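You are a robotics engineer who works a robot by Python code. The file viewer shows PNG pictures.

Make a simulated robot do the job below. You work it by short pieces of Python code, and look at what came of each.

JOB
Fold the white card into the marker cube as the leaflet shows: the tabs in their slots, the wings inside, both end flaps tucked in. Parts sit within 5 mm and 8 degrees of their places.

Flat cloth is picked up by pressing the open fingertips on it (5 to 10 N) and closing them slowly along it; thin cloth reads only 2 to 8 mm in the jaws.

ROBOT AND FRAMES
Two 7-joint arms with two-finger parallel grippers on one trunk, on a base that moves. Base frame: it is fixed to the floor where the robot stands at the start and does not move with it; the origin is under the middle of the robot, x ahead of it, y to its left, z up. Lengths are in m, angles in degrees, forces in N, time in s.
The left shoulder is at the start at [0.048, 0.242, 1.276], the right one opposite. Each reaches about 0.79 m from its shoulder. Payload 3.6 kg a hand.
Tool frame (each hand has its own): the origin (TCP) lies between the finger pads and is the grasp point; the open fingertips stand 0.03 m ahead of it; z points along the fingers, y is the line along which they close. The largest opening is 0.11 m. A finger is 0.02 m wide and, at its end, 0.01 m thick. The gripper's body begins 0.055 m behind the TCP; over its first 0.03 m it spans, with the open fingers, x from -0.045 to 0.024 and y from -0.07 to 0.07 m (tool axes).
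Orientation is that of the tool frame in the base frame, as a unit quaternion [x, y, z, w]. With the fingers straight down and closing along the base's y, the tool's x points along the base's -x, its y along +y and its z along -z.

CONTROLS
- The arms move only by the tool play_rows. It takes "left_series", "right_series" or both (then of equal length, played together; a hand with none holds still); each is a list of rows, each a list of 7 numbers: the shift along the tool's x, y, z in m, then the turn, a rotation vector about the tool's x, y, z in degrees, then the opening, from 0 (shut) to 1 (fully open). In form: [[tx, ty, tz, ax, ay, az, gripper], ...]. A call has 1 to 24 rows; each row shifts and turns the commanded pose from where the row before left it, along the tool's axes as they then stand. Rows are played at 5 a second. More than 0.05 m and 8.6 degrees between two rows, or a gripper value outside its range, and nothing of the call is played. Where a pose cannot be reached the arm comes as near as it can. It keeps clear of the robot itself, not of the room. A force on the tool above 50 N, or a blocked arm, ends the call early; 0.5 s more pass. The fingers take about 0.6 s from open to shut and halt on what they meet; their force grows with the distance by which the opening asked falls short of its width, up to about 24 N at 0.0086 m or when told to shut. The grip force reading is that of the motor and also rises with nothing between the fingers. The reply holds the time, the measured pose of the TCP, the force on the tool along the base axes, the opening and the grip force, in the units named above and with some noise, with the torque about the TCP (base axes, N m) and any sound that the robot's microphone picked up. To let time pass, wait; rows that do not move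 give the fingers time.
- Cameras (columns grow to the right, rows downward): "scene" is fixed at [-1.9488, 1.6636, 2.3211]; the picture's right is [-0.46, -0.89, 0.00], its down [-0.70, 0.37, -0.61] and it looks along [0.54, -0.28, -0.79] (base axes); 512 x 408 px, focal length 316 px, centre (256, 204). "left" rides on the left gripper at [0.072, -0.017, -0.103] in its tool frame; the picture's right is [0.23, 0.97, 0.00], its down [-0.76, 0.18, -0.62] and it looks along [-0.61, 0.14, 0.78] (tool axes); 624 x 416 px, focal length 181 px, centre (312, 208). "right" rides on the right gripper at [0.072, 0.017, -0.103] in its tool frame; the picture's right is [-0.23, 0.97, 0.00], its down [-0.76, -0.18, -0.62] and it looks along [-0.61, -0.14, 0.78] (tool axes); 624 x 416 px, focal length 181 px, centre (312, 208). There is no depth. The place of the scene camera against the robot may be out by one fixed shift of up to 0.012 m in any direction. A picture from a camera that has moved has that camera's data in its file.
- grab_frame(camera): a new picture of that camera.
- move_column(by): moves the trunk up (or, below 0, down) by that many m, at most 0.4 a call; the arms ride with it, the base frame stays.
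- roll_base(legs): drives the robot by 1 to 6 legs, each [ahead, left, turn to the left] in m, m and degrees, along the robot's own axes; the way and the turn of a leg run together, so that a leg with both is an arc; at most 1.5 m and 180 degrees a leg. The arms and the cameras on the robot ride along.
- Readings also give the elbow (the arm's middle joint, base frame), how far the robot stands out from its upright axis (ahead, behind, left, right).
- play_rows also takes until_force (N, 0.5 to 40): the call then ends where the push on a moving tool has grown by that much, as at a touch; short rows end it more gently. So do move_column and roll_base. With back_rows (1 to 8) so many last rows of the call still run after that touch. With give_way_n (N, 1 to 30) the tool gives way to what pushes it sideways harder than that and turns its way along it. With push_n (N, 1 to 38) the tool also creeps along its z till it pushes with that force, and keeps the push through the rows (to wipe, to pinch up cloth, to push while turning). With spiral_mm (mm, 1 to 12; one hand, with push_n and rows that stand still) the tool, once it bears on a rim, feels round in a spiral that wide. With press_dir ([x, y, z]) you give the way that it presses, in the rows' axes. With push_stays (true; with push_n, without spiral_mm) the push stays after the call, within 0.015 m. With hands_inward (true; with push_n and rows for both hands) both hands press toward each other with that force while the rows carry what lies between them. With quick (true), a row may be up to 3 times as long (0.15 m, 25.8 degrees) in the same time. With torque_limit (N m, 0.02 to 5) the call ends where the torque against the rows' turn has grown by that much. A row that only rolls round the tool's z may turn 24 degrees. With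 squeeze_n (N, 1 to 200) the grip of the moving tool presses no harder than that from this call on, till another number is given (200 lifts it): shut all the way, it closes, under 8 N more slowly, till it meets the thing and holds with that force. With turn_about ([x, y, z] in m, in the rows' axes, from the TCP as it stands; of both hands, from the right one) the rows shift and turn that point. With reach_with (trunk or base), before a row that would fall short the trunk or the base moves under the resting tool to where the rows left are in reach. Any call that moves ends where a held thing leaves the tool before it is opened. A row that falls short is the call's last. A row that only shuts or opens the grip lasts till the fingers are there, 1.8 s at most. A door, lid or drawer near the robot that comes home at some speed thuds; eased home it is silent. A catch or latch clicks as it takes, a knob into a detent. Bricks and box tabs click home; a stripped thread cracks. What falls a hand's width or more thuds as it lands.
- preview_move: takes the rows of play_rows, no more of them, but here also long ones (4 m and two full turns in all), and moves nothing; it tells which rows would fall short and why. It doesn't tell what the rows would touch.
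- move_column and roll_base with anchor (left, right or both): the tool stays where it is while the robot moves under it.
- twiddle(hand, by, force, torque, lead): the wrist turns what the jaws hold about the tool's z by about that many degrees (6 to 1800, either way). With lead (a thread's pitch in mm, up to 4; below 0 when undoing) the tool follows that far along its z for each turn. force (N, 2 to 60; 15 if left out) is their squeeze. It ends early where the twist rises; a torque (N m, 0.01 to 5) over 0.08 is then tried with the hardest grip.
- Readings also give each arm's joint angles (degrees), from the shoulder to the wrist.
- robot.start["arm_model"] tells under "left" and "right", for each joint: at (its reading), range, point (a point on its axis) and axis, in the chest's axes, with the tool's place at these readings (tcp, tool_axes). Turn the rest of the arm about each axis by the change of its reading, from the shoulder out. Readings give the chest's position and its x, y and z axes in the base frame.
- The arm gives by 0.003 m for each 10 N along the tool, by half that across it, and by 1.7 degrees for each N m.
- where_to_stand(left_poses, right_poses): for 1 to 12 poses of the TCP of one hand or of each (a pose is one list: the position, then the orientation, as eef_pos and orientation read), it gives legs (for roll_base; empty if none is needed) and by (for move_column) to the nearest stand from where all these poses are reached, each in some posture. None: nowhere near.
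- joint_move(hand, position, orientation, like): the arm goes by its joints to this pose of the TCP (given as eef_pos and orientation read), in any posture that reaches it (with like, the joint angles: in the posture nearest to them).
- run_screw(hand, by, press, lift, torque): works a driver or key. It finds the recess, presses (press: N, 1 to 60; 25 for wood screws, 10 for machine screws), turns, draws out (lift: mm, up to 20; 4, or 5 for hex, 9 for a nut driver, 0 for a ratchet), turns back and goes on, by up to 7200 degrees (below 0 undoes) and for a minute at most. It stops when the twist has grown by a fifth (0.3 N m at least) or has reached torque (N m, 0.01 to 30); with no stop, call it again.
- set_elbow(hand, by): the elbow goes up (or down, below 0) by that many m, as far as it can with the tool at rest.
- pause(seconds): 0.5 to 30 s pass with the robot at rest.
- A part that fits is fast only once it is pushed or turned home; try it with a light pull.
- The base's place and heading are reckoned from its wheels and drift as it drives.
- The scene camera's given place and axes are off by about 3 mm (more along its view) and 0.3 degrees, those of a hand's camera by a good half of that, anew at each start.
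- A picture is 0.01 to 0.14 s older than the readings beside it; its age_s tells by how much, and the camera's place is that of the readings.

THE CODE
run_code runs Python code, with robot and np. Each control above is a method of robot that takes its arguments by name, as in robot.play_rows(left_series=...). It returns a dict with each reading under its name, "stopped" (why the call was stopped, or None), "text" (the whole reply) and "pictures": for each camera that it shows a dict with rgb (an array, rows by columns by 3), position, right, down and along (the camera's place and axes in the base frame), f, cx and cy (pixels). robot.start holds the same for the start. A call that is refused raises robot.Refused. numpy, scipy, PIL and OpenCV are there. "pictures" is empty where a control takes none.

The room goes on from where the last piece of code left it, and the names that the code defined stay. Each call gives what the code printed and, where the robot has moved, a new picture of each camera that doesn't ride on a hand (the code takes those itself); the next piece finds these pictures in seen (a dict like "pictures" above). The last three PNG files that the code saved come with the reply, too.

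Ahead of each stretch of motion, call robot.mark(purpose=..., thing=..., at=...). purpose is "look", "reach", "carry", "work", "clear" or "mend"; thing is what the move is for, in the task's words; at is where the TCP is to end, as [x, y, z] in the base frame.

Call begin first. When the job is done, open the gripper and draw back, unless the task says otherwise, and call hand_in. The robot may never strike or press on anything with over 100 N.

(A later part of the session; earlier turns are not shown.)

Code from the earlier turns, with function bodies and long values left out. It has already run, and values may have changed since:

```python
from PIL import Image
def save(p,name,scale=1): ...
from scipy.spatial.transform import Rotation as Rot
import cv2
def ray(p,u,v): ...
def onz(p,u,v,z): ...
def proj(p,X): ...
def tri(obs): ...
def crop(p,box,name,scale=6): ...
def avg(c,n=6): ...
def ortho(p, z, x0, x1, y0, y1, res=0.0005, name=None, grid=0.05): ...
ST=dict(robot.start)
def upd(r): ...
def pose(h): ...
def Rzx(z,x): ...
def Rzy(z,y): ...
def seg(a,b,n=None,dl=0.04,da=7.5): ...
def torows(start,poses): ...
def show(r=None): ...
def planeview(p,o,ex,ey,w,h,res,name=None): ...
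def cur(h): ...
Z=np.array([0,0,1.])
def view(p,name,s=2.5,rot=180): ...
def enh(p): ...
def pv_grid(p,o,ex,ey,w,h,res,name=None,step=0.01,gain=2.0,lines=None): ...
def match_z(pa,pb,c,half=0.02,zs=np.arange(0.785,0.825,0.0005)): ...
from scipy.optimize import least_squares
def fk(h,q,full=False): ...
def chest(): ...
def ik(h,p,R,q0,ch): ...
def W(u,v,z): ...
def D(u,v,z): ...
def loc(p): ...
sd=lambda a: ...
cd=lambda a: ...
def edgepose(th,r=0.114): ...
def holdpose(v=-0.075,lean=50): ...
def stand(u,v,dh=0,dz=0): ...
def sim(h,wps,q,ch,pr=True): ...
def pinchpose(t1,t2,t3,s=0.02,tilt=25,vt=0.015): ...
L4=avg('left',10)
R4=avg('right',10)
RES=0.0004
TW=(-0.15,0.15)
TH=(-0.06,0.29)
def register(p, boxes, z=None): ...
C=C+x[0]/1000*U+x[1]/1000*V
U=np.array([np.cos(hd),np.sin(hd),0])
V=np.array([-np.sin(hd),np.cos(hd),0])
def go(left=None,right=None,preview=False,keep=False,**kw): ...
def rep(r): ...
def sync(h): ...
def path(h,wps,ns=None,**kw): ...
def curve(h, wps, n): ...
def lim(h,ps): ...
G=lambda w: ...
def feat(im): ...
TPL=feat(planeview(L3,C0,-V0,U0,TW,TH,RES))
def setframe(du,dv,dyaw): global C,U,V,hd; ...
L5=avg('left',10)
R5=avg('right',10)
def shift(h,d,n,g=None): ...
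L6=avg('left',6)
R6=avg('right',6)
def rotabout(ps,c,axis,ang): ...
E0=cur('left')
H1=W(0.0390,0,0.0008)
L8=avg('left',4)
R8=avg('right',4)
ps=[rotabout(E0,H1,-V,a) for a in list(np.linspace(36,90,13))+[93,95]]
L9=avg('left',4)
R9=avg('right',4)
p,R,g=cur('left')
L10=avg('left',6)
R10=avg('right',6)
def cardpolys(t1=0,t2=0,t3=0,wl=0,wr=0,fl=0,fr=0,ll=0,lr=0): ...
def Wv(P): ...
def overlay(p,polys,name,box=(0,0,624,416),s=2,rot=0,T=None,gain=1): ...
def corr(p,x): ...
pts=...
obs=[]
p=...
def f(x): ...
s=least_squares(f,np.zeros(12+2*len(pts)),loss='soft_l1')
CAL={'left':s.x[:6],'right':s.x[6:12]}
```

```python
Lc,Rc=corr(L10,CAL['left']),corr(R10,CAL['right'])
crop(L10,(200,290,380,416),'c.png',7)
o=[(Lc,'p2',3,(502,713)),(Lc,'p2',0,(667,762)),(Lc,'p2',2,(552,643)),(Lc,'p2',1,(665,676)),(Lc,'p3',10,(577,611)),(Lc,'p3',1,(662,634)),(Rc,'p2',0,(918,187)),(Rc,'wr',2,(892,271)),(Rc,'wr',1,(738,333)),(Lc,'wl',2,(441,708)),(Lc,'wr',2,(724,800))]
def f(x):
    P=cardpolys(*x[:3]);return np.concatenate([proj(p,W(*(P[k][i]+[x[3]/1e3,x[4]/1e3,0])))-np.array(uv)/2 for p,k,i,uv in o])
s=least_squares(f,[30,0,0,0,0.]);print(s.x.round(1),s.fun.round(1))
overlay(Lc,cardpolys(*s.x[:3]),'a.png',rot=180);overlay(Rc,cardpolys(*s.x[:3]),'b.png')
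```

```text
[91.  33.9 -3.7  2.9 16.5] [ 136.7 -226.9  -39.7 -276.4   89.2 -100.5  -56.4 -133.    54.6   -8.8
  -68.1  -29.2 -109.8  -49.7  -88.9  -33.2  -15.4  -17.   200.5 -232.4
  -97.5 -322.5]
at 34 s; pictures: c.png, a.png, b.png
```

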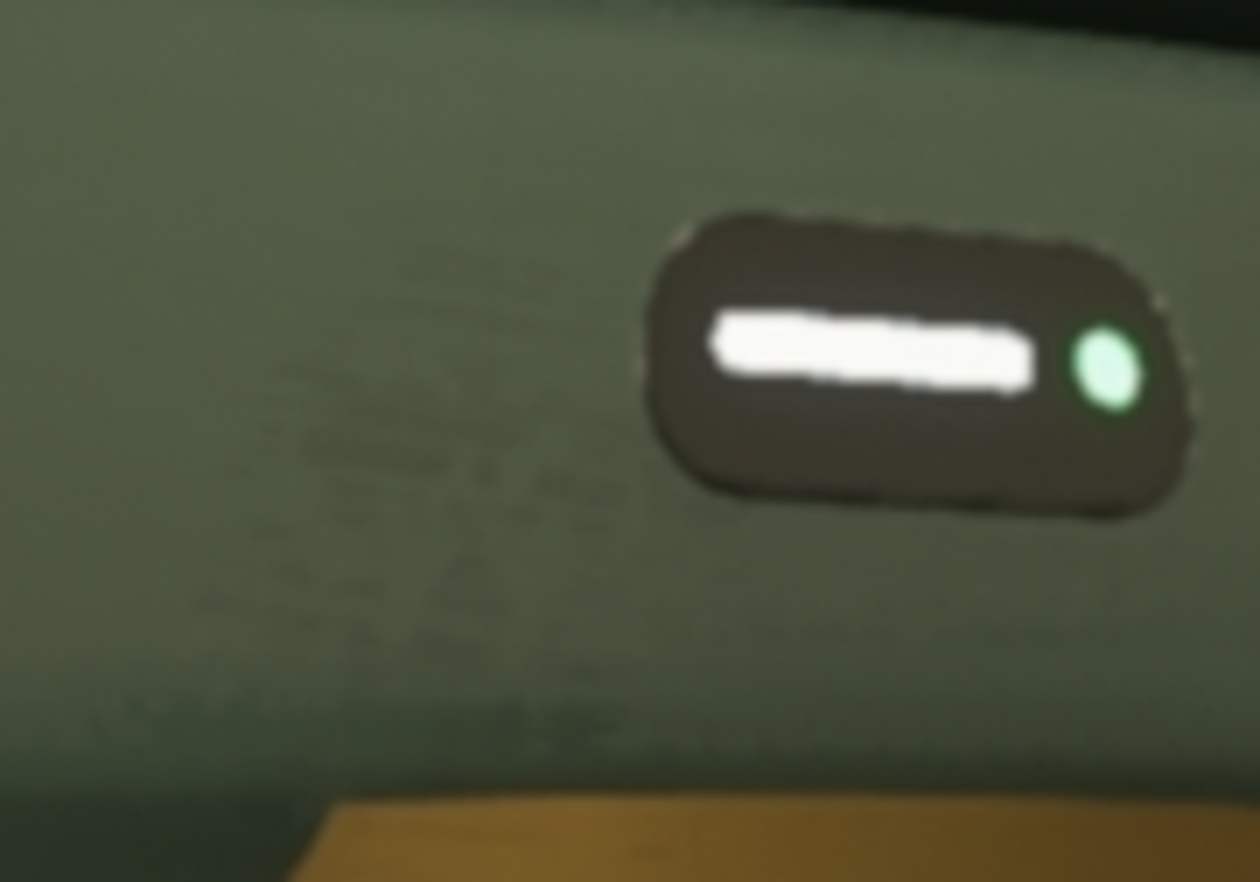

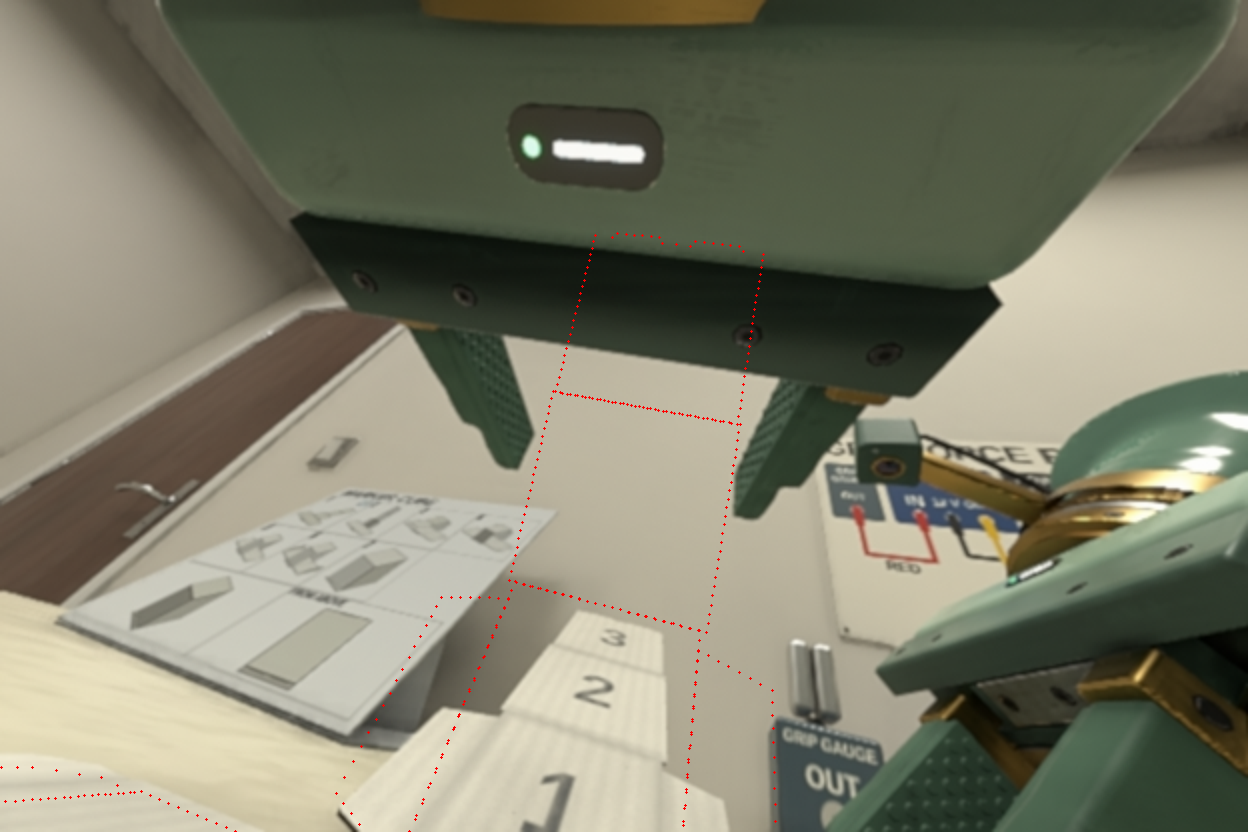

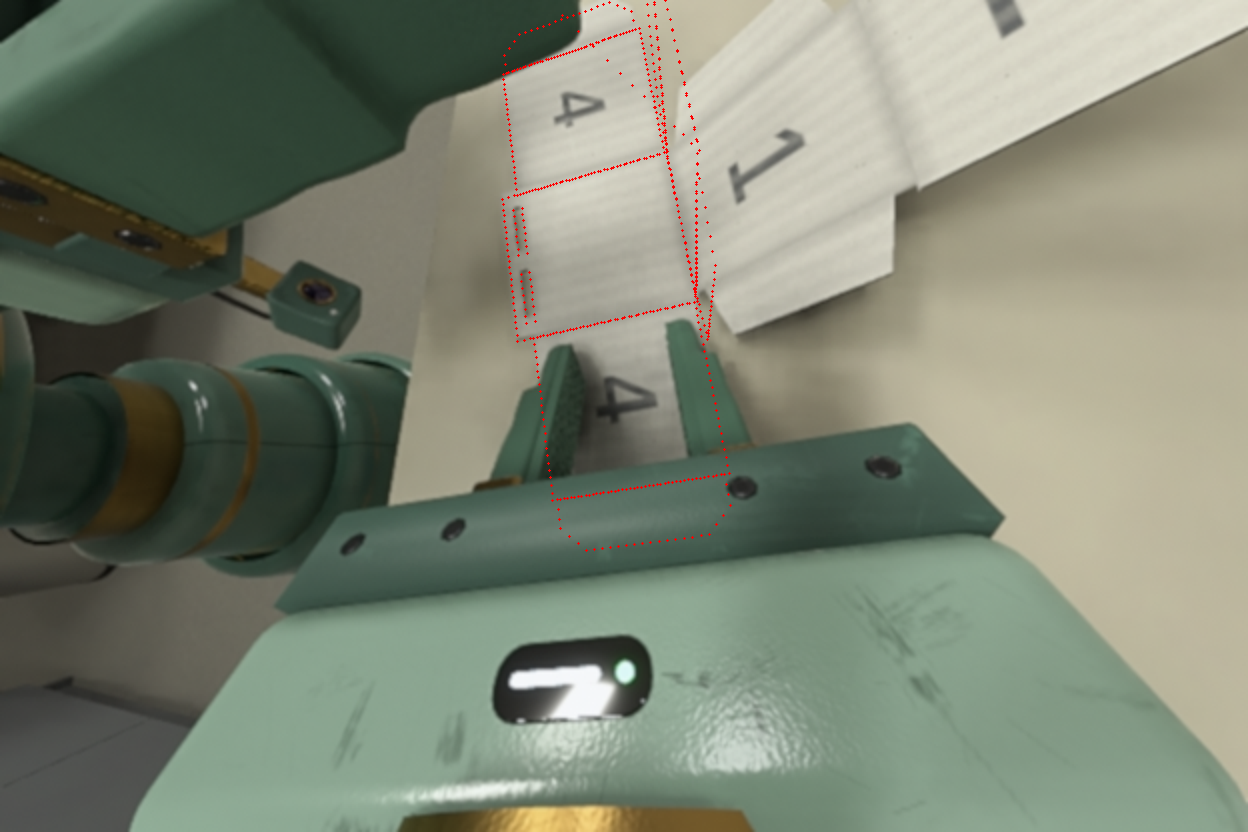

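```python
o=[(p,k,i,(1248-uv[0],832-uv[1]) if p is Lc else uv) for p,k,i,uv in o]
s=least_squares(f,[30,0,0,0,0.]);print(s.x.round(1),s.fun.round(1))
overlay(Lc,cardpolys(*s.x[:3]),'a.png',box=(220,0,500,140),s=5,rot=180);overlay(Rc,cardpolys(*s.x[:3]),'b.png')
for nm,P in [('leaf BR',[0.599,0.516,0.8]),('leaf TR',[0.741,0.564,1.06]),('leaf BL',[0.464,0.917,0.8])]: print(nm,loc(P).round(3))
print('gauge',loc(onz(L5,624-1057/2,416-430/2,0.8)),loc(onz(L5,624-925/2,416-400/2,0.8)))
```

```text
[32.1 -0.3 -1.6  0.8  2.2] [ 0.1  1.6  0.1 -0.6 -0.1 -0.1 -0.6 -0.  -1.  -0.2 -1.1 -0.2  0.4 -1.5
  0.4 -0.7 -1.9  0.3 -1.2 -1.   0.3 -1.6]
leaf BR [0.22  0.159 0.   ]
leaf TR [0.366 0.124 0.26 ]
leaf BL [0.321 0.57  0.   ]
gauge [ 0.23916881 -0.20127398  0.        ] [ 0.24634868 -0.14329041  0.        ]
at 34 s; pictures: a.png, b.png
```

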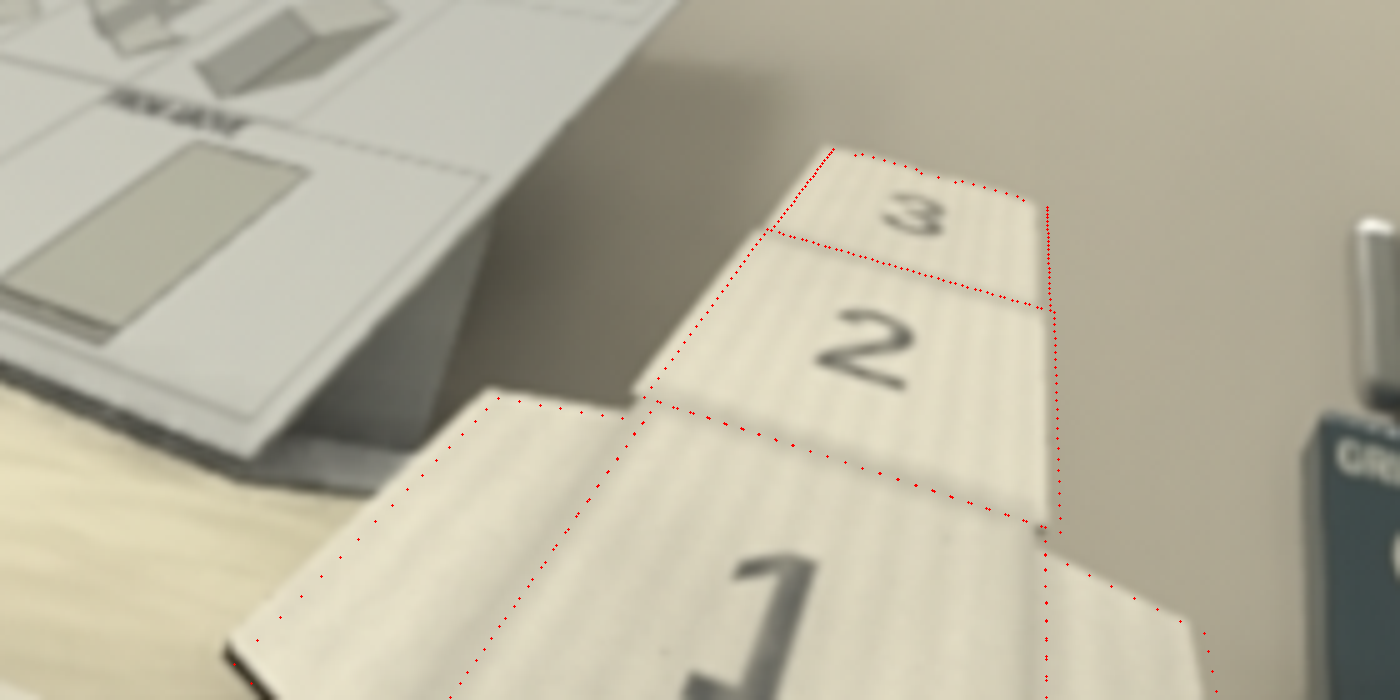

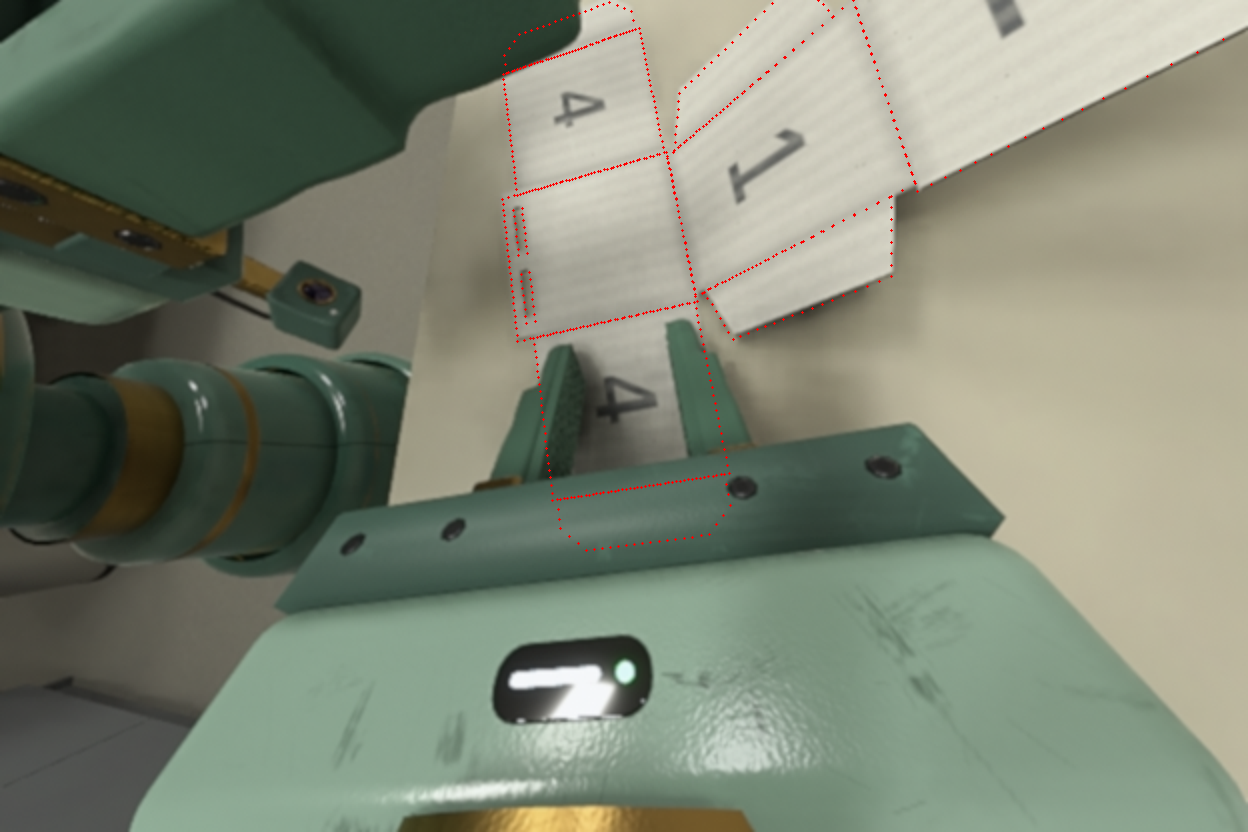

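```python
setframe(0,1.5,0)
def snap(h,n=5): return corr(avg(h,n),CAL[h])
p,R=pose('left');M=R.as_matrix()
pv_grid(Lc,p+M[:,0]*0.010,M[:,1],M[:,2],(-0.08,0.08),(-0.07,0.04),0.00015,'a.png',gain=1.3)
pv_grid(Rc,p+M[:,1]*(-0.06),M[:,2],-M[:,0],(-0.11,0.04),(-0.05,0.04),0.00015,'b.png',gain=1.3)
p,R=pose('right');M=R.as_matrix()
pv_grid(Lc,p,M[:,2],M[:,0],(-0.25,0.04),(-0.08,0.11),0.00025,'c.png',gain=1.0);
```

```text
at 34 s; pictures: a.png, b.png, c.png
```

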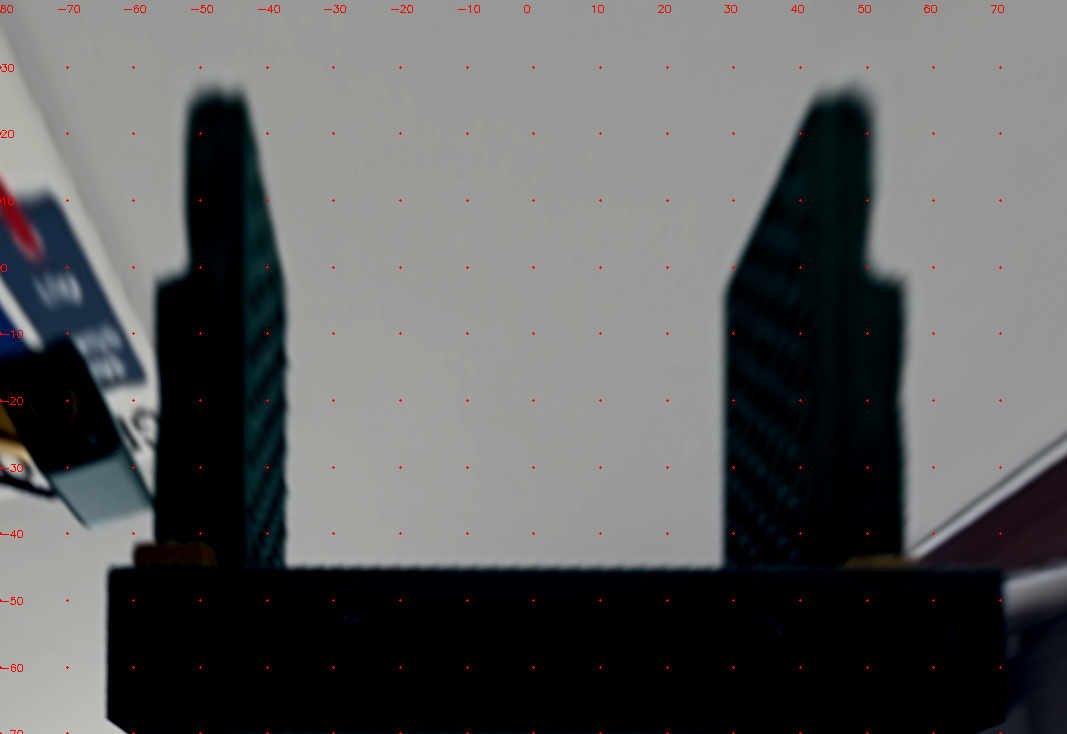

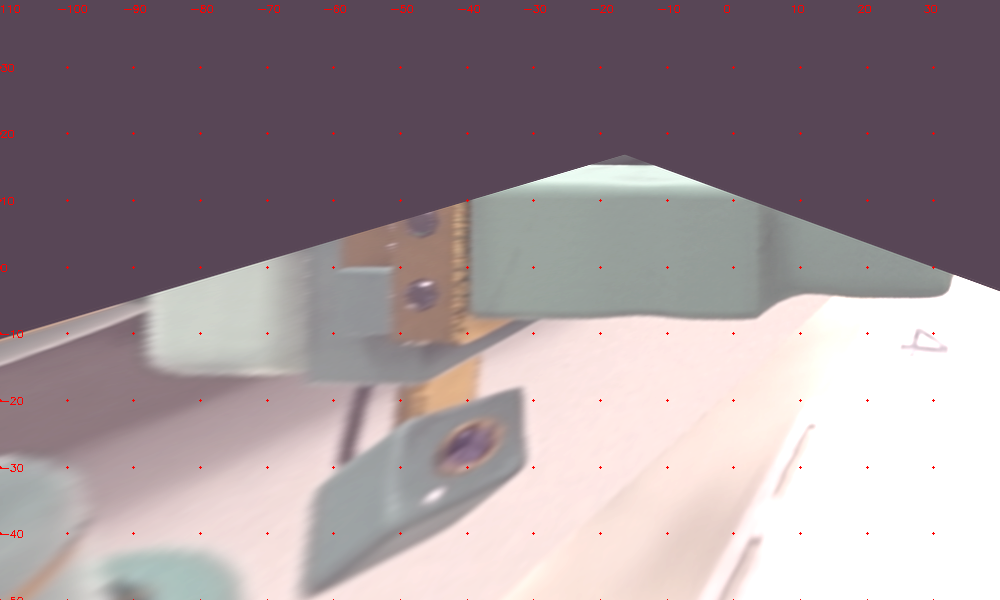

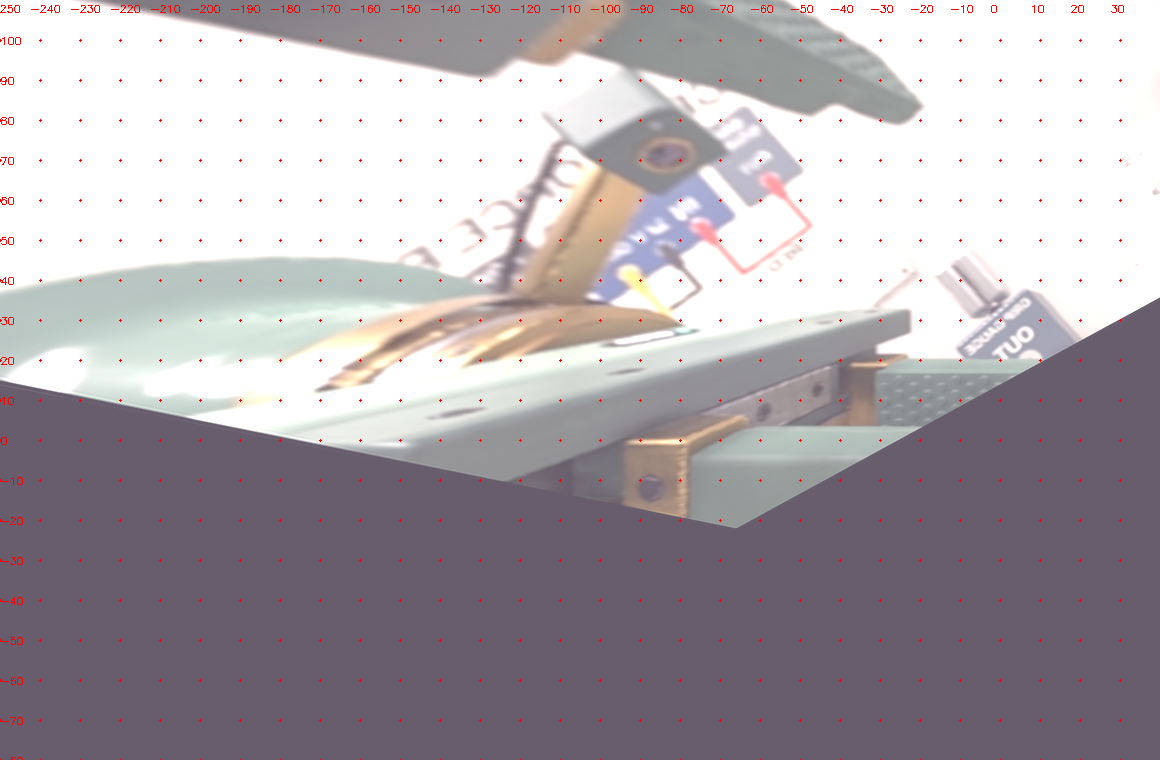

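```python
from scipy.spatial import cKDTree
def boxpts(x,y,z,d=0.004):
    g=np.stack(np.meshgrid(*[np.linspace(a,b,max(2,int(abs(b-a)/d)+1)) for a,b in (x,y,z)],indexing='ij'),-1)
    m=np.ones(g.shape[:3],bool);m[1:-1,1:-1,1:-1]=False;return g[m]
def handpts(h,g):
    w=max(g*0.11,0.001)/2;o={}
    o['f']=np.concatenate([boxpts((-.0095,.0095),(s*w,s*(w+.01)),(0,.03),0.002) for s in (1,-1)]+[boxpts((-.012,.012),(s*w,s*(w+.0145)),(-.055,0.003),0.003) for s in (1,-1)])
    b=max(.058,w+.015)
    cy=lambda r,z0,z1:np.array([[r*np.cos(a),r*np.sin(a),z] for a in np.arange(0,6.28,.15) for z in np.arange(z0,z1,.008)])
    o['b']=np.concatenate([boxpts((-.045,.024),(-b,b),(-.09,-.055),0.006),cy(.04,-.14,-.09),cy(.046,-.235,-.14)])
    yc=-.017 if h=='left' else .017
    o['c']=np.concatenate([boxpts((.062,.092),(yc-.016,yc+.016),(-.125,-.093),0.006),boxpts((.03,.065),(yc-.012,yc+.012),(-.125,-.105),0.006)])
    return o
def handloc(h,ps):
    B=np.stack([U,V,Z]);return {k:(ps[1].apply(P)+ps[0]-W(0,0,0))@B.T for k,P in handpts(h,ps[2]).items()}
def polypts(P,d=0.002):
    out=[]
    for i in range(1,len(P)-1):
        a,b,c=P[0],P[i],P[i+1];n=int(max(np.linalg.norm(b-a),np.linalg.norm(c-a))/d)+2
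        s,t=np.meshgrid(np.linspace(0,1,n),np.linspace(0,1,n));m=s+t<=1.0001;out.append(a+s[m][:,None]*(b-a)+t[m][:,None]*(c-a))
    return np.concatenate(out)
LEAF=cKDTree(polypts(np.array([[.22,.159,0],[.366,.124,.26],[.467,.535,.26],[.321,.57,0]]),0.008))
def tabled(P):
    e=(P[:,0]+0.0665)*0.972-(P[:,1]-0.091)*0.234
    return np.where(e>0,P[:,2],np.hypot(e,np.maximum(P[:,2],0)))
def clear(h,ps,other=None,polys=None,every=1):
    oh='right' if h=='left' else 'left'
    for i,q in enumerate(ps):
        if i%every and i<len(ps)-1: continue
        H=handloc(h,q);O=cKDTree(np.concatenate(list(handloc(oh,other[min(i,len(other)-1)] if other else (*pose(oh),ST[oh+'_opening']/.11)).values())))
        al=np.concatenate(list(H.values()))
        s='%2d table %s other %d leaf %d'%(i,[int(tabled(H[k]).min()*1000) for k in 'fbc'],O.query(al)[0].min()*1000,LEAF.query(al[::5])[0].min()*1000)
        if polys:
            PP=polys[i] if isinstance(polys,list) else polys;T=cKDTree(al)
            s+=' '+str({k:int(d*1000) for k,P in PP.items() if 'slot' not in k for d in [T.query(polypts(P))[0].min()] if d<0.02})
        print(s)
def simq(h,ps,q=None,every=3):
    q=np.array(ST[h+'_joint angles'] if q is None else q,float);ch=chest();ch=(ch[0]+D(0.0017,-0.0016,0.001),ch[1])
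    for i,b in enumerate(ps):
        q,e=ik(h,b[0],b[1],q,ch)
        if i%every==0 or i==len(ps)-1 or e>2: print('  ',i,q.round(0),'%.1f'%e)
    return q
def tipp(tip,R,g): return (np.array(tip)-R.apply([0,0,.03]),R,g)
def tipof(ps): return ps[0]+ps[1].apply([0,0,.03])
def ent(th,roll,tilt,pitch,g,vt=0.013,off=0,r=0.172):
    e=lambda a:D(cd(a),0,sd(a));n=lambda a:D(-sd(a),0,cd(a))
    z=(-V*cd(tilt)+e(roll)*sd(tilt))*cd(pitch)-n(roll)*sd(pitch)
    return tipp(W(0.0385,vt,0.001)+r*e(th)+off*n(th),Rzx(z,e(roll)),G(g))
pre=ent(32,42,14,9,0.034,vt=0.058,off=0.005,r=0.167)
m1=tipp(W(0.03,0.07,0.19),cur('left')[1]*Rot.from_rotvec((cur('left')[1].inv()*pre[1]).as_rotvec()*0.5),G(0.05))
pl=curve('left',[m1,pre],22);lim('left',pl)
inn=seg(pre,ent(32,42,14,9,0.034,off=0.002),n=4)
up=[ent(th,max(th,42+(th-32)*0.75),14+11*k,9*(1-k),0.034-0.022*k,off=0.002*(1-k)) for k in np.arange(1,10)/9 for th in [32+50*k]]
clear('left',pl+inn,polys=cardpolys(32),every=2);clear('left',up,every=2)
q=simq('left',pl+inn+up)
q=simq('left',[(*pinchpose(*a),0) for a in [(90,15,0),(90,30,0),(90,50,0),(90,70,5),(88,88,15),(86,90,40),(85,90,65),(85,90,90),(90,90,90)]],q,1)
go(left=pl[1::2]+inn[1::2]+up[2::3]+[(*pinchpose(*a),0) for a in [(90,30,0),(90,70,5),(88,88,15),(86,90,40),(85,90,65),(90,90,90)]],preview=True)
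```

```text
left 22 max step 0.014 7.5
 0 table [100, 71, 17] other 48 leaf 253 {}
 2 table [94, 69, 11] other 58 leaf 252 {}
 4 table [89, 63, 5] other 71 leaf 251 {'base': 17}
 6 table [83, 49, 4] other 85 leaf 248 {'fl': 10}
 8 table [79, 34, 10] other 101 leaf 217 {'ll': 10}
10 table [76, 19, 23] other 109 leaf 181 {}
12 table [75, 3, 42] other 121 leaf 151 {}
14 table [72, -1, 59] other 139 leaf 129 {}
16 table [68, 8, 67] other 161 leaf 106 {}
18 table [63, 19, 76] other 171 leaf 78 {'p2': 19}
20 table [60, 16, 83] other 182 leaf 55 {}
22 table [58, 15, 86] other 176 leaf 43 {'p2': 19, 'p3': 17}
24 table [58, 15, 86] other 159 leaf 43 {'p2': 16, 'p3': 10}
25 table [58, 15, 86] other 152 leaf 47 {'p2': 14, 'p3': 10}
 0 table [70, 24, 94] other 148 leaf 58
 2 table [89, 36, 109] other 136 leaf 83
 4 table [105, 33, 119] other 119 leaf 108
 6 table [115, 27, 126] other 105 leaf 129
 8 table [122, 18, 129] other 98 leaf 146
   0 [  47.   20. -104.  108.  -18. -124.  138.] 0.0
   3 [  52.   25. -110.  108.  -27. -121.  131.] 0.0
   6 [  60.   29. -118.  105.  -37. -115.  122.] 0.0
   9 [  67.   33. -125.   99.  -50. -106.  114.] 0.0
   12 [  73.   35. -128.   90.  -66.  -95.  107.] 0.0
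   15 [  76.   35. -128.   77.  -84.  -85.  103.] 0.0
   18 [  76.   31. -126.   63. -100.  -79.  104.] 0.0
   21 [  75.   26. -123.   48. -112.  -78.  106.] 0.0
   24 [  74.   23. -119.   47. -116.  -73.  105.] 0.0
   27 [  73.   27. -114.   57. -117.  -71.   93.] 0.0
   30 [  71.   32. -109.   67. -117.  -74.   79.] 0.0
   33 [  68.   35. -106.   72. -119.  -82.   68.] 0.0
   34 [  67.   35. -105.   72. -120.  -85.   65.] 0.0
   0 [  66.   37. -105.   76. -127.  -90.   47.] 0.0
   1 [  66.   37. -105.   76. -132.  -92.   35.] 0.0
   2 [  67.   36. -107.   76. -140.  -92.   18.] 0.0
   3 [  69.   36. -110.   77. -150.  -87.   -5.] 0.0
   4 [  74.   37. -115.   80. -158.  -77.  -32.] 0.0
   5 [  81.   39. -122.   88. -163.  -61.  -59.] 0.0
   6 [  87.   41. -128.   97. -164.  -44.  -88.] 0.0
   7 [  87.   45. -127.  105. -163.  -27. -122.] 0.0
   8 [  86.   45. -128.  106. -157.  -23. -135.] 0.0
preview 22 every row is in reach
at 34 s; pictures: scene
```

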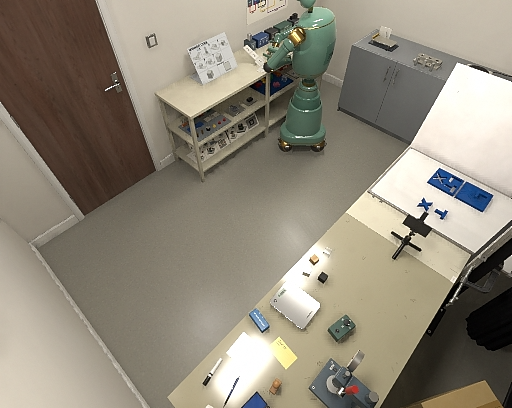

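```python
TILT=22
pre=ent(32,42,13,11,0.036,vt=0.056,off=0.005,r=0.167)
m1=tipp(W(0.04,0.06,0.19),Rzx(D(1,-0.9,-0.55),D(1,1,-0.5)),G(0.05))
pl=curve('left',[m1,pre],23);lim('left',pl)
inn=seg(pre,ent(32,42,13,11,0.036,off=0.002),n=4)
up=[ent(th,max(th,42+(th-32)*0.75),13+(TILT-13)*k,11*(1-k),0.036-0.022*k,off=0.002*(1-k)) for k in np.arange(1,10)/9 for th in [32+50*k]]
clear('left',pl+inn,polys=cardpolys(32),every=2);clear('left',up,every=2)
q=simq('left',pl+inn+up)
AN=[(90,15,0),(90,30,0),(90,50,0),(90,70,5),(88,88,15),(86,90,40),(85,90,65),(85,90,90),(90,90,90)]
clear('left',[(*pinchpose(*a,tilt=TILT,vt=0.013),0) for a in AN],polys=[cardpolys(*a) for a in AN])
go(left=pl,preview=True)
```

```text
left 23 max step 0.013 7.6
 0 table [102, 76, 21] other 47 leaf 253 {}
 2 table [102, 85, 28] other 56 leaf 251 {}
 4 table [103, 87, 38] other 67 leaf 248 {}
 6 table [106, 88, 52] other 82 leaf 244 {}
 8 table [108, 90, 69] other 99 leaf 238 {}
10 table [109, 91, 87] other 117 leaf 226 {}
12 table [108, 90, 104] other 135 leaf 199 {}
14 table [104, 83, 115] other 145 leaf 173 {}
16 table [94, 65, 114] other 152 leaf 141 {}
18 table [83, 48, 107] other 162 leaf 105 {}
20 table [71, 32, 99] other 175 leaf 76 {'p2': 19}
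22 table [61, 19, 92] other 182 leaf 49 {}
24 table [61, 19, 92] other 166 leaf 45 {'p2': 18, 'p3': 12}
26 table [61, 20, 92] other 151 leaf 50 {'p2': 14, 'p3': 10}
 0 table [72, 28, 100] other 147 leaf 61
 2 table [92, 43, 115] other 135 leaf 85
 4 table [107, 43, 126] other 118 leaf 110
 6 table [118, 37, 133] other 105 leaf 131
 8 table [125, 30, 137] other 99 leaf 150
   0 [  48.   21. -105.  111.  -16. -123.  136.] 0.0
   3 [  59.   28. -114.  118.  -18. -114.  122.] 0.0
   6 [  73.   35. -125.  122.  -24.  -99.  106.] 0.0
   9 [  83.   41. -131.  120.  -36.  -79.   90.] 0.0
   12 [  87.   45. -131.  113.  -54.  -60.   78.] 0.0
   15 [  86.   45. -128.  100.  -79.  -50.   80.] 0.0
   18 [  84.   39. -126.   82. -101.  -54.   91.] 0.0
   21 [  78.   31. -122.   60. -115.  -67.  101.] 0.0
   24 [  75.   26. -119.   52. -119.  -69.  103.] 0.0
   27 [  74.   26. -115.   55. -120.  -66.   97.] 0.0
   30 [  72.   32. -109.   66. -120.  -69.   82.] 0.0
   33 [  70.   35. -106.   73. -121.  -75.   71.] 0.0
   35 [  68.   36. -105.   74. -123.  -82.   64.] 0.0
 0 table [124, 30, 141] other 98 leaf 167 {'p2': 0, 'p3': 0}
 1 table [115, 30, 136] other 98 leaf 167 {'p2': 0, 'p3': 0}
 2 table [99, 30, 123] other 103 leaf 166 {'p2': 0, 'p3': 0}
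 3 table [82, 29, 105] other 101 leaf 167 {'p2': 0, 'p3': 0}
 4 table [63, 23, 78] other 83 leaf 174 {'p2': 0, 'p3': 0, 'wl': 18}
 5 table [56, 29, 57] other 80 leaf 189 {'p2': 0, 'p3': 0, 'wl': 15}
 6 table [53, 45, 34] other 79 leaf 205 {'p2': 0, 'p3': 0}
 7 table [53, 67, 24] other 78 leaf 211 {'p2': 0, 'p3': 0}
 8 table [48, 65, 17] other 76 leaf 217 {'p2': 0, 'p3': 0}
preview 23 every row is in reach
at 34 s; pictures: scene
```

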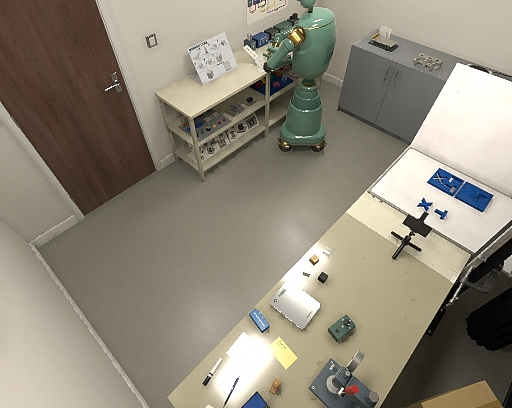

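```python
TILT=24;SP=0.027;VT=0.016;RR=0.152+SP
pre=ent(32,42,13,11,0.036,vt=0.056,off=0.004,r=RR-0.006)
pl=curve('left',[m1,pre],23);lim('left',pl)
robot.mark(purpose='reach',thing='white card, panel 3',at=pre[0].tolist())
go(left=pl)
L11=snap('left');R11=snap('right')
overlay(L11,cardpolys(32,-0.3,-1.5),'a.png');overlay(R11,cardpolys(32),'b.png')
```

```text
left 23 max step 0.013 7.6
t 39.0 stopped: None {'right_still pressing with': 9}
  left tip [183.1  57.1  95.7] err [ 0.   1.1 -0.6] [-0.3 -0.3 -0.1] F [ 0.4 -0.   0.3] M [0.06 0.01 0.02] open 0.036 0.0 q [  78   26 -126   50 -112  -75  105]
  right tip [  1.5 -59.2   9.5] err [1.5 0.3 4.4] [ 0.1 -0.1  0. ] F [0.2 0.6 8.1] M [0.13 0.01 0.01] open 0.0363 0.0 q [  54   39  -78   97 -101   48  -64]
at 39 s; pictures: scene, a.png, b.png
```

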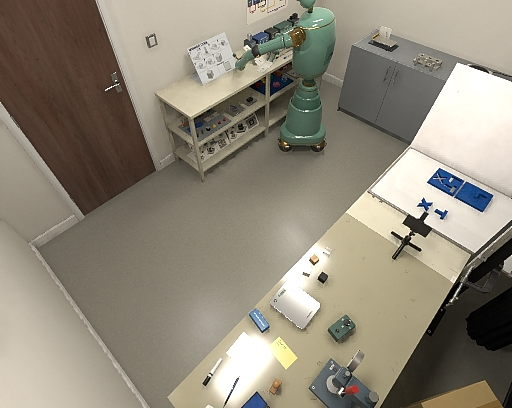

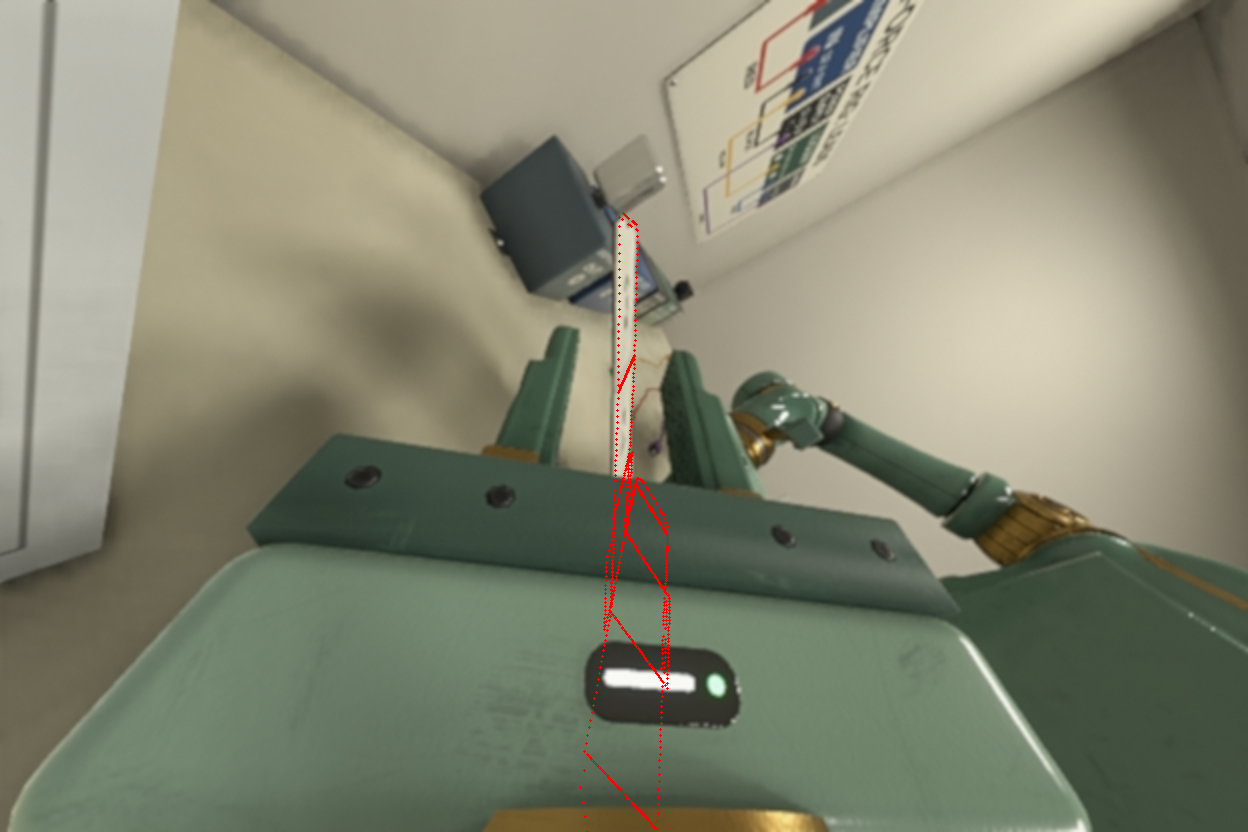

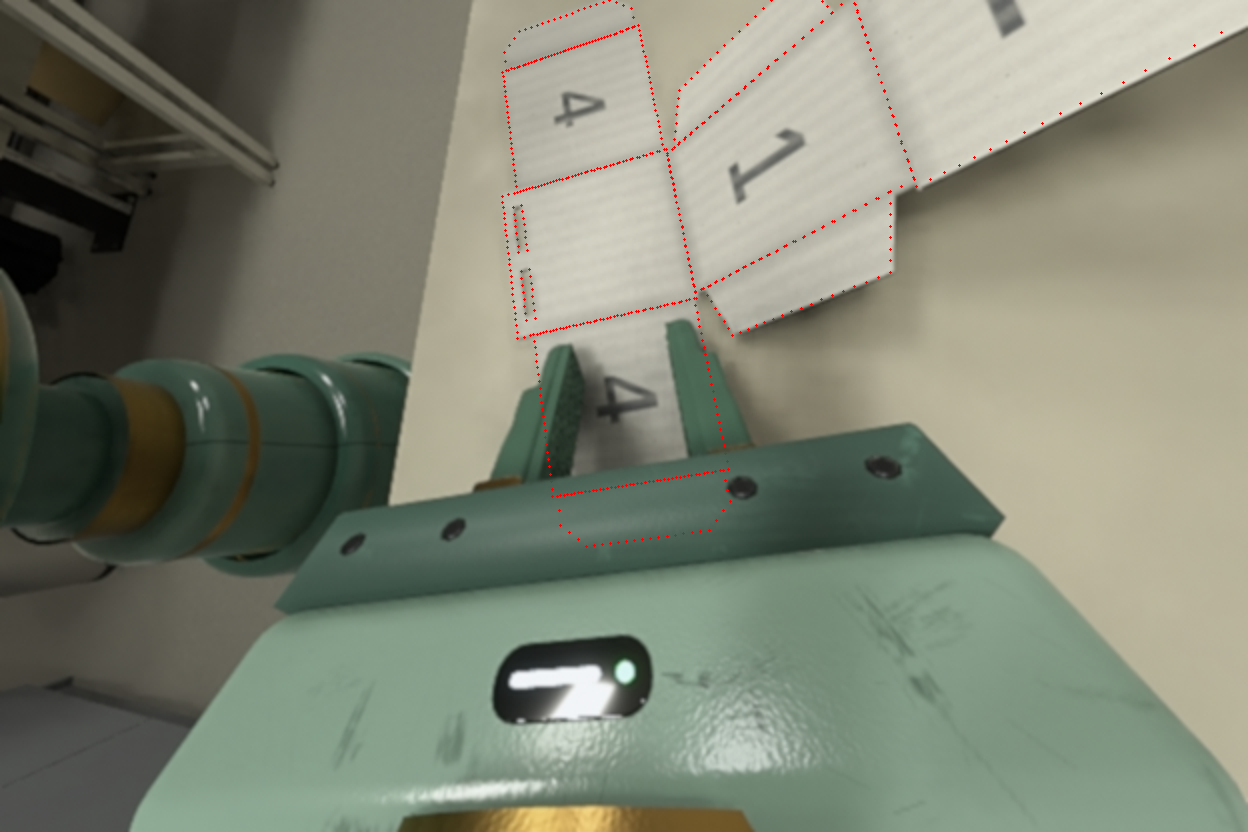

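```python
inn=seg(pre,ent(32,42,13,11,0.036,off=0.002,vt=VT,r=RR),n=4)
up=[ent(th,max(th,42+(th-32)*0.75),13+(TILT-13)*k,11*(1-k),0.036-0.022*k,off=0.002*(1-k),vt=VT,r=RR) for k in [.07,.17,.28,.39,.5,.61,.72,.82,.91,.97,1] for th in [32+56*k]]
robot.mark(purpose='work',thing='white card: strip upright, pinch panel 3',at=up[-1][0].tolist())
lim('left',inn+up)
go(left=inn+up+[(*up[-1][:2],0)]*3,squeeze_n=14)
L12=snap('left');R12=snap('right')
overlay(L12,cardpolys(88),'a.png',box=(200,40,440,260),s=5);overlay(R12,cardpolys(88),'b.png')
```

```text
left 15 max step 0.018 5.9
t 43.4 stopped: None {'left_mean force': [0.68, -0.5, 0.04], 'right_mean force': [0.15, 0.32, 8.13], 'right_still pressing with': 9}
  left tip [ 44.5  16.5 180.3] err [-0.2  0.5  0.4] [ 0.1 -0.3  0.1] F [ 0.3 -0.4 -0.8] M [0.04 0.01 0.06] open 0.0014 14.1 q [  73   36 -114   78 -115  -87   56]
  right tip [  0.9 -58.9   9.5] err [0.9 0.5 4.4] [0.2 0.  0.1] F [ 0.8 -0.8  8.5] M [0.12 0.03 0.01] open 0.0363 0.1 q [  54   39  -78   98 -101   48  -64]
at 43 s; pictures: scene, a.png, b.png
```

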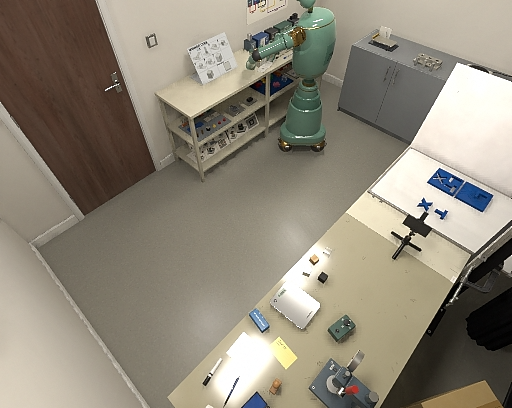

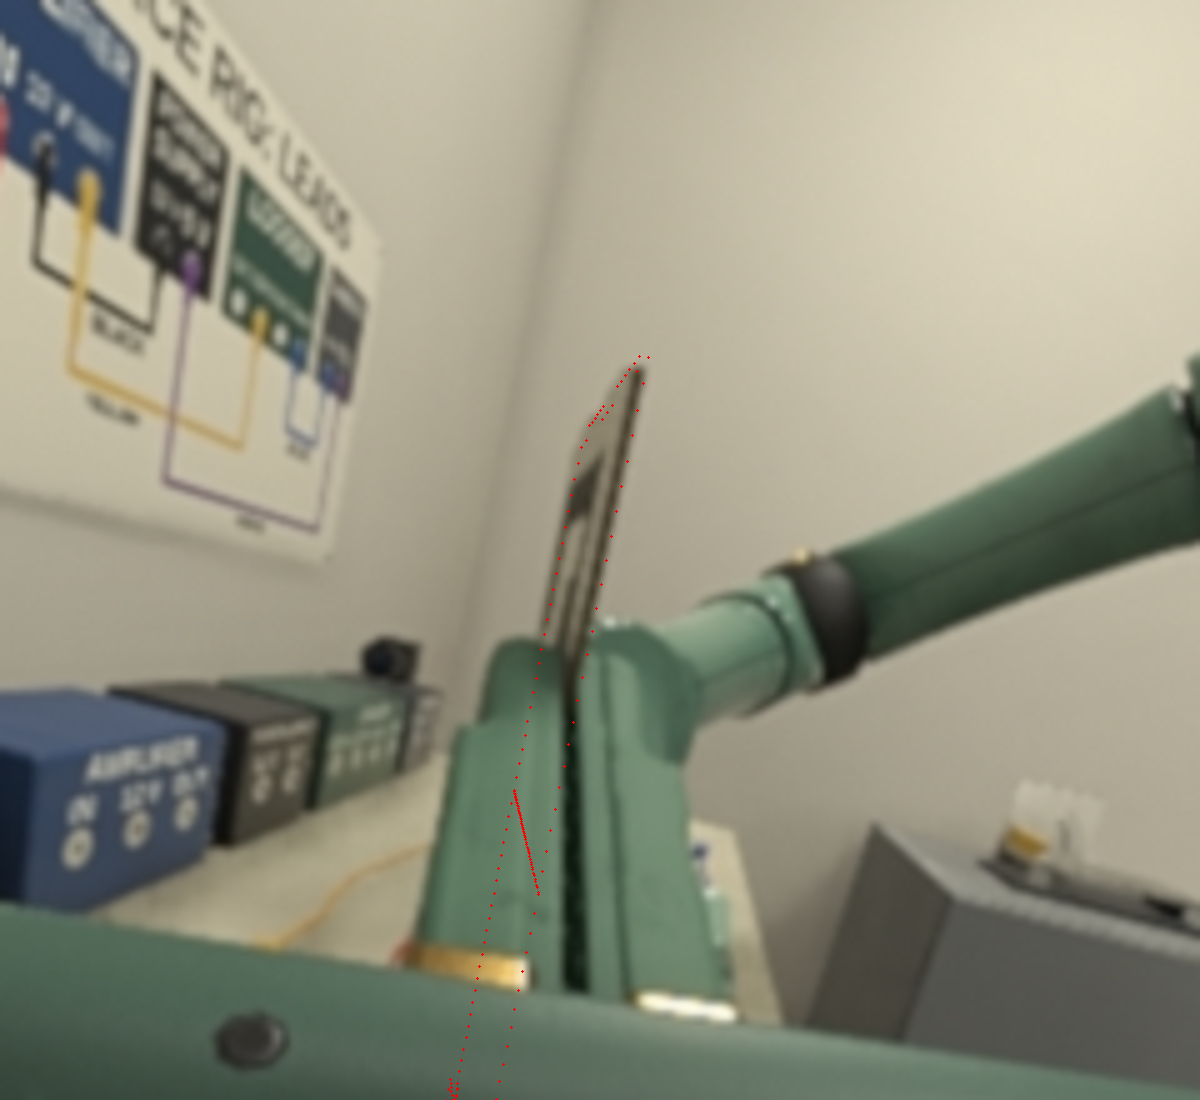

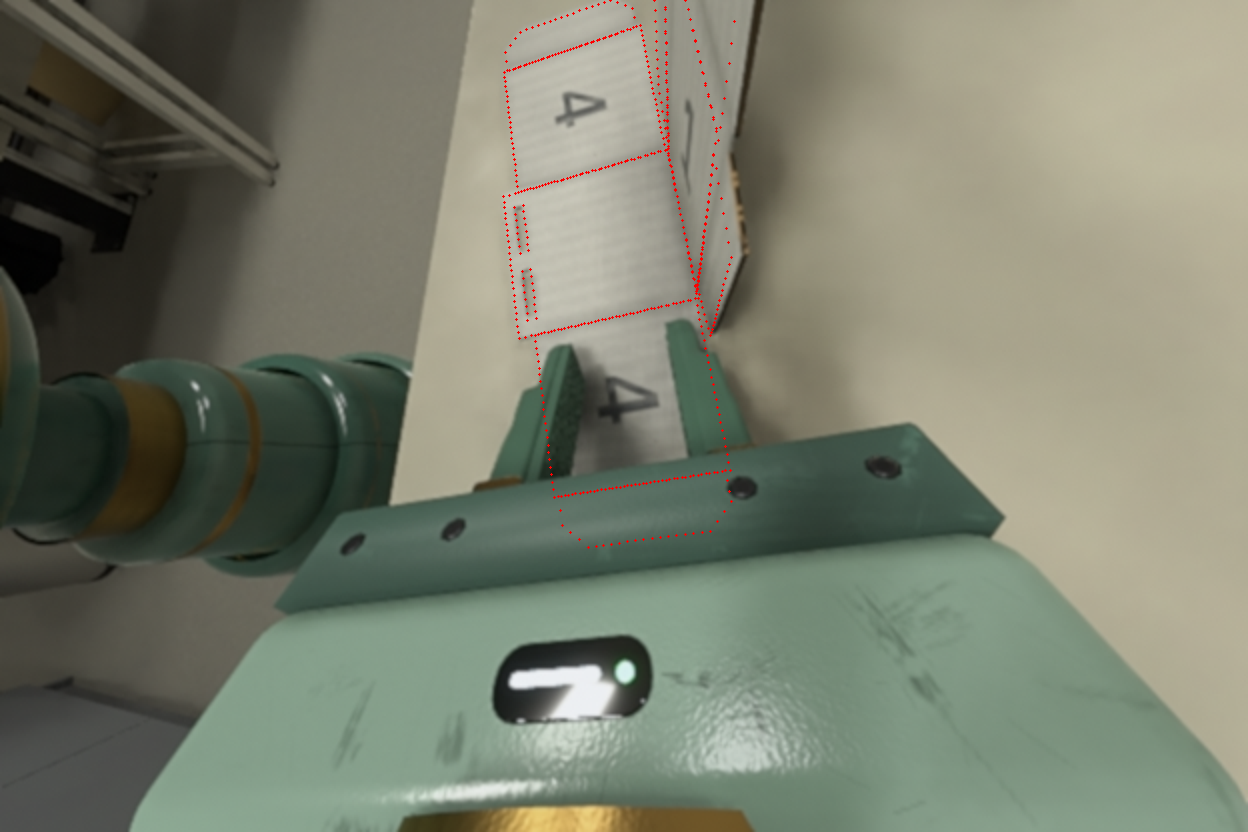

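```python
from scipy.interpolate import PchipInterpolator
SP=0.028
def PP(a): 
    p,R=pinchpose(*a,s=SP,tilt=TILT,vt=VT);return (p+0.0003*U,R,0)
key=np.array([(87,2,-1),(90,25,0),(90,60,2),(90,84,15),(89,85,50),(89,84,80),(90,84,96)],float)
it=PchipInterpolator(key.sum(1),key)
tot=np.r_[91,95,np.linspace(100,260,29),264,267,269,270]
ps=[PP(a) for a in it(tot)];lim('left',ps)
clear('left',ps,every=4)
go(left=ps[::2],preview=True)
robot.mark(purpose='work',thing='white card: folds 2 and 3',at=ps[-1][0].tolist())
r=go(left=ps[:17])
R13=snap('right');overlay(R13,cardpolys(*it(tot[16])),'c.png')
if r['stopped'] is None and np.linalg.norm(ST['left_wrist_force'])<8:
    go(left=ps[17:])
L14=snap('left');R14=snap('right')
overlay(L14,cardpolys(*key[-1]),'a.png',box=(200,40,440,260),s=5,rot=180);overlay(R14,cardpolys(*key[-1]),'b.png',box=(160,0,440,220),s=5)
```

```text
left 35 max step 0.01 6.5
 0 table [135, 31, 145] other 101 leaf 163
 4 table [125, 30, 142] other 101 leaf 166
 8 table [108, 31, 129] other 104 leaf 165
12 table [89, 32, 111] other 111 leaf 167
16 table [72, 29, 89] other 93 leaf 171
20 table [60, 24, 75] other 86 leaf 185
24 table [51, 33, 51] other 81 leaf 200
28 table [48, 50, 30] other 79 leaf 214
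32 table [48, 66, 23] other 79 leaf 216
34 table [48, 69, 22] other 79 leaf 217
preview 18 every row is in reach
t 47.3 stopped: None {'right_still pressing with': 9}
  left tip [-66.2  15.9  86.2] err [-1.4 -0.1 -1.3] [-0.2 -0.1  0.1] F [ 0.3 -1.   0.6] M [ 0.05  0.03 -0.04] open 0.0014 14.5 q [  76   36 -120   81 -150  -78  -28]
  right tip [  1.3 -59.2   9.5] err [1.2 0.2 4.4] [ 0.1 -0.1  0. ] F [0.3 0.1 9.8] M [ 0.14  0.02 -0.01] open 0.0363 0.0 q [  54   39  -78   97 -101   48  -64]
t 51.2 stopped: None {'right_still pressing with': 9}
  left tip [-38.5  17.1  56.9] err [-1.2  1.1  0.1] [ 0.1 -0.1  0. ] F [ 0.1 -1.  -0.2] M [0.18 0.05 0.11] open 0.0015 15.2 q [  86   45 -128  106 -155  -24 -138]
  right tip [  1.2 -59.5   9.5] err [ 1.2 -0.   4.4] [ 0.1 -0.1  0. ] F [ 0.6 -0.7  7. ] M [0.1  0.05 0.  ] open 0.0363 0.1 q [  54   39  -78   97 -101   48  -64]
at 51 s; pictures: scene, c.png, a.png, b.png
```

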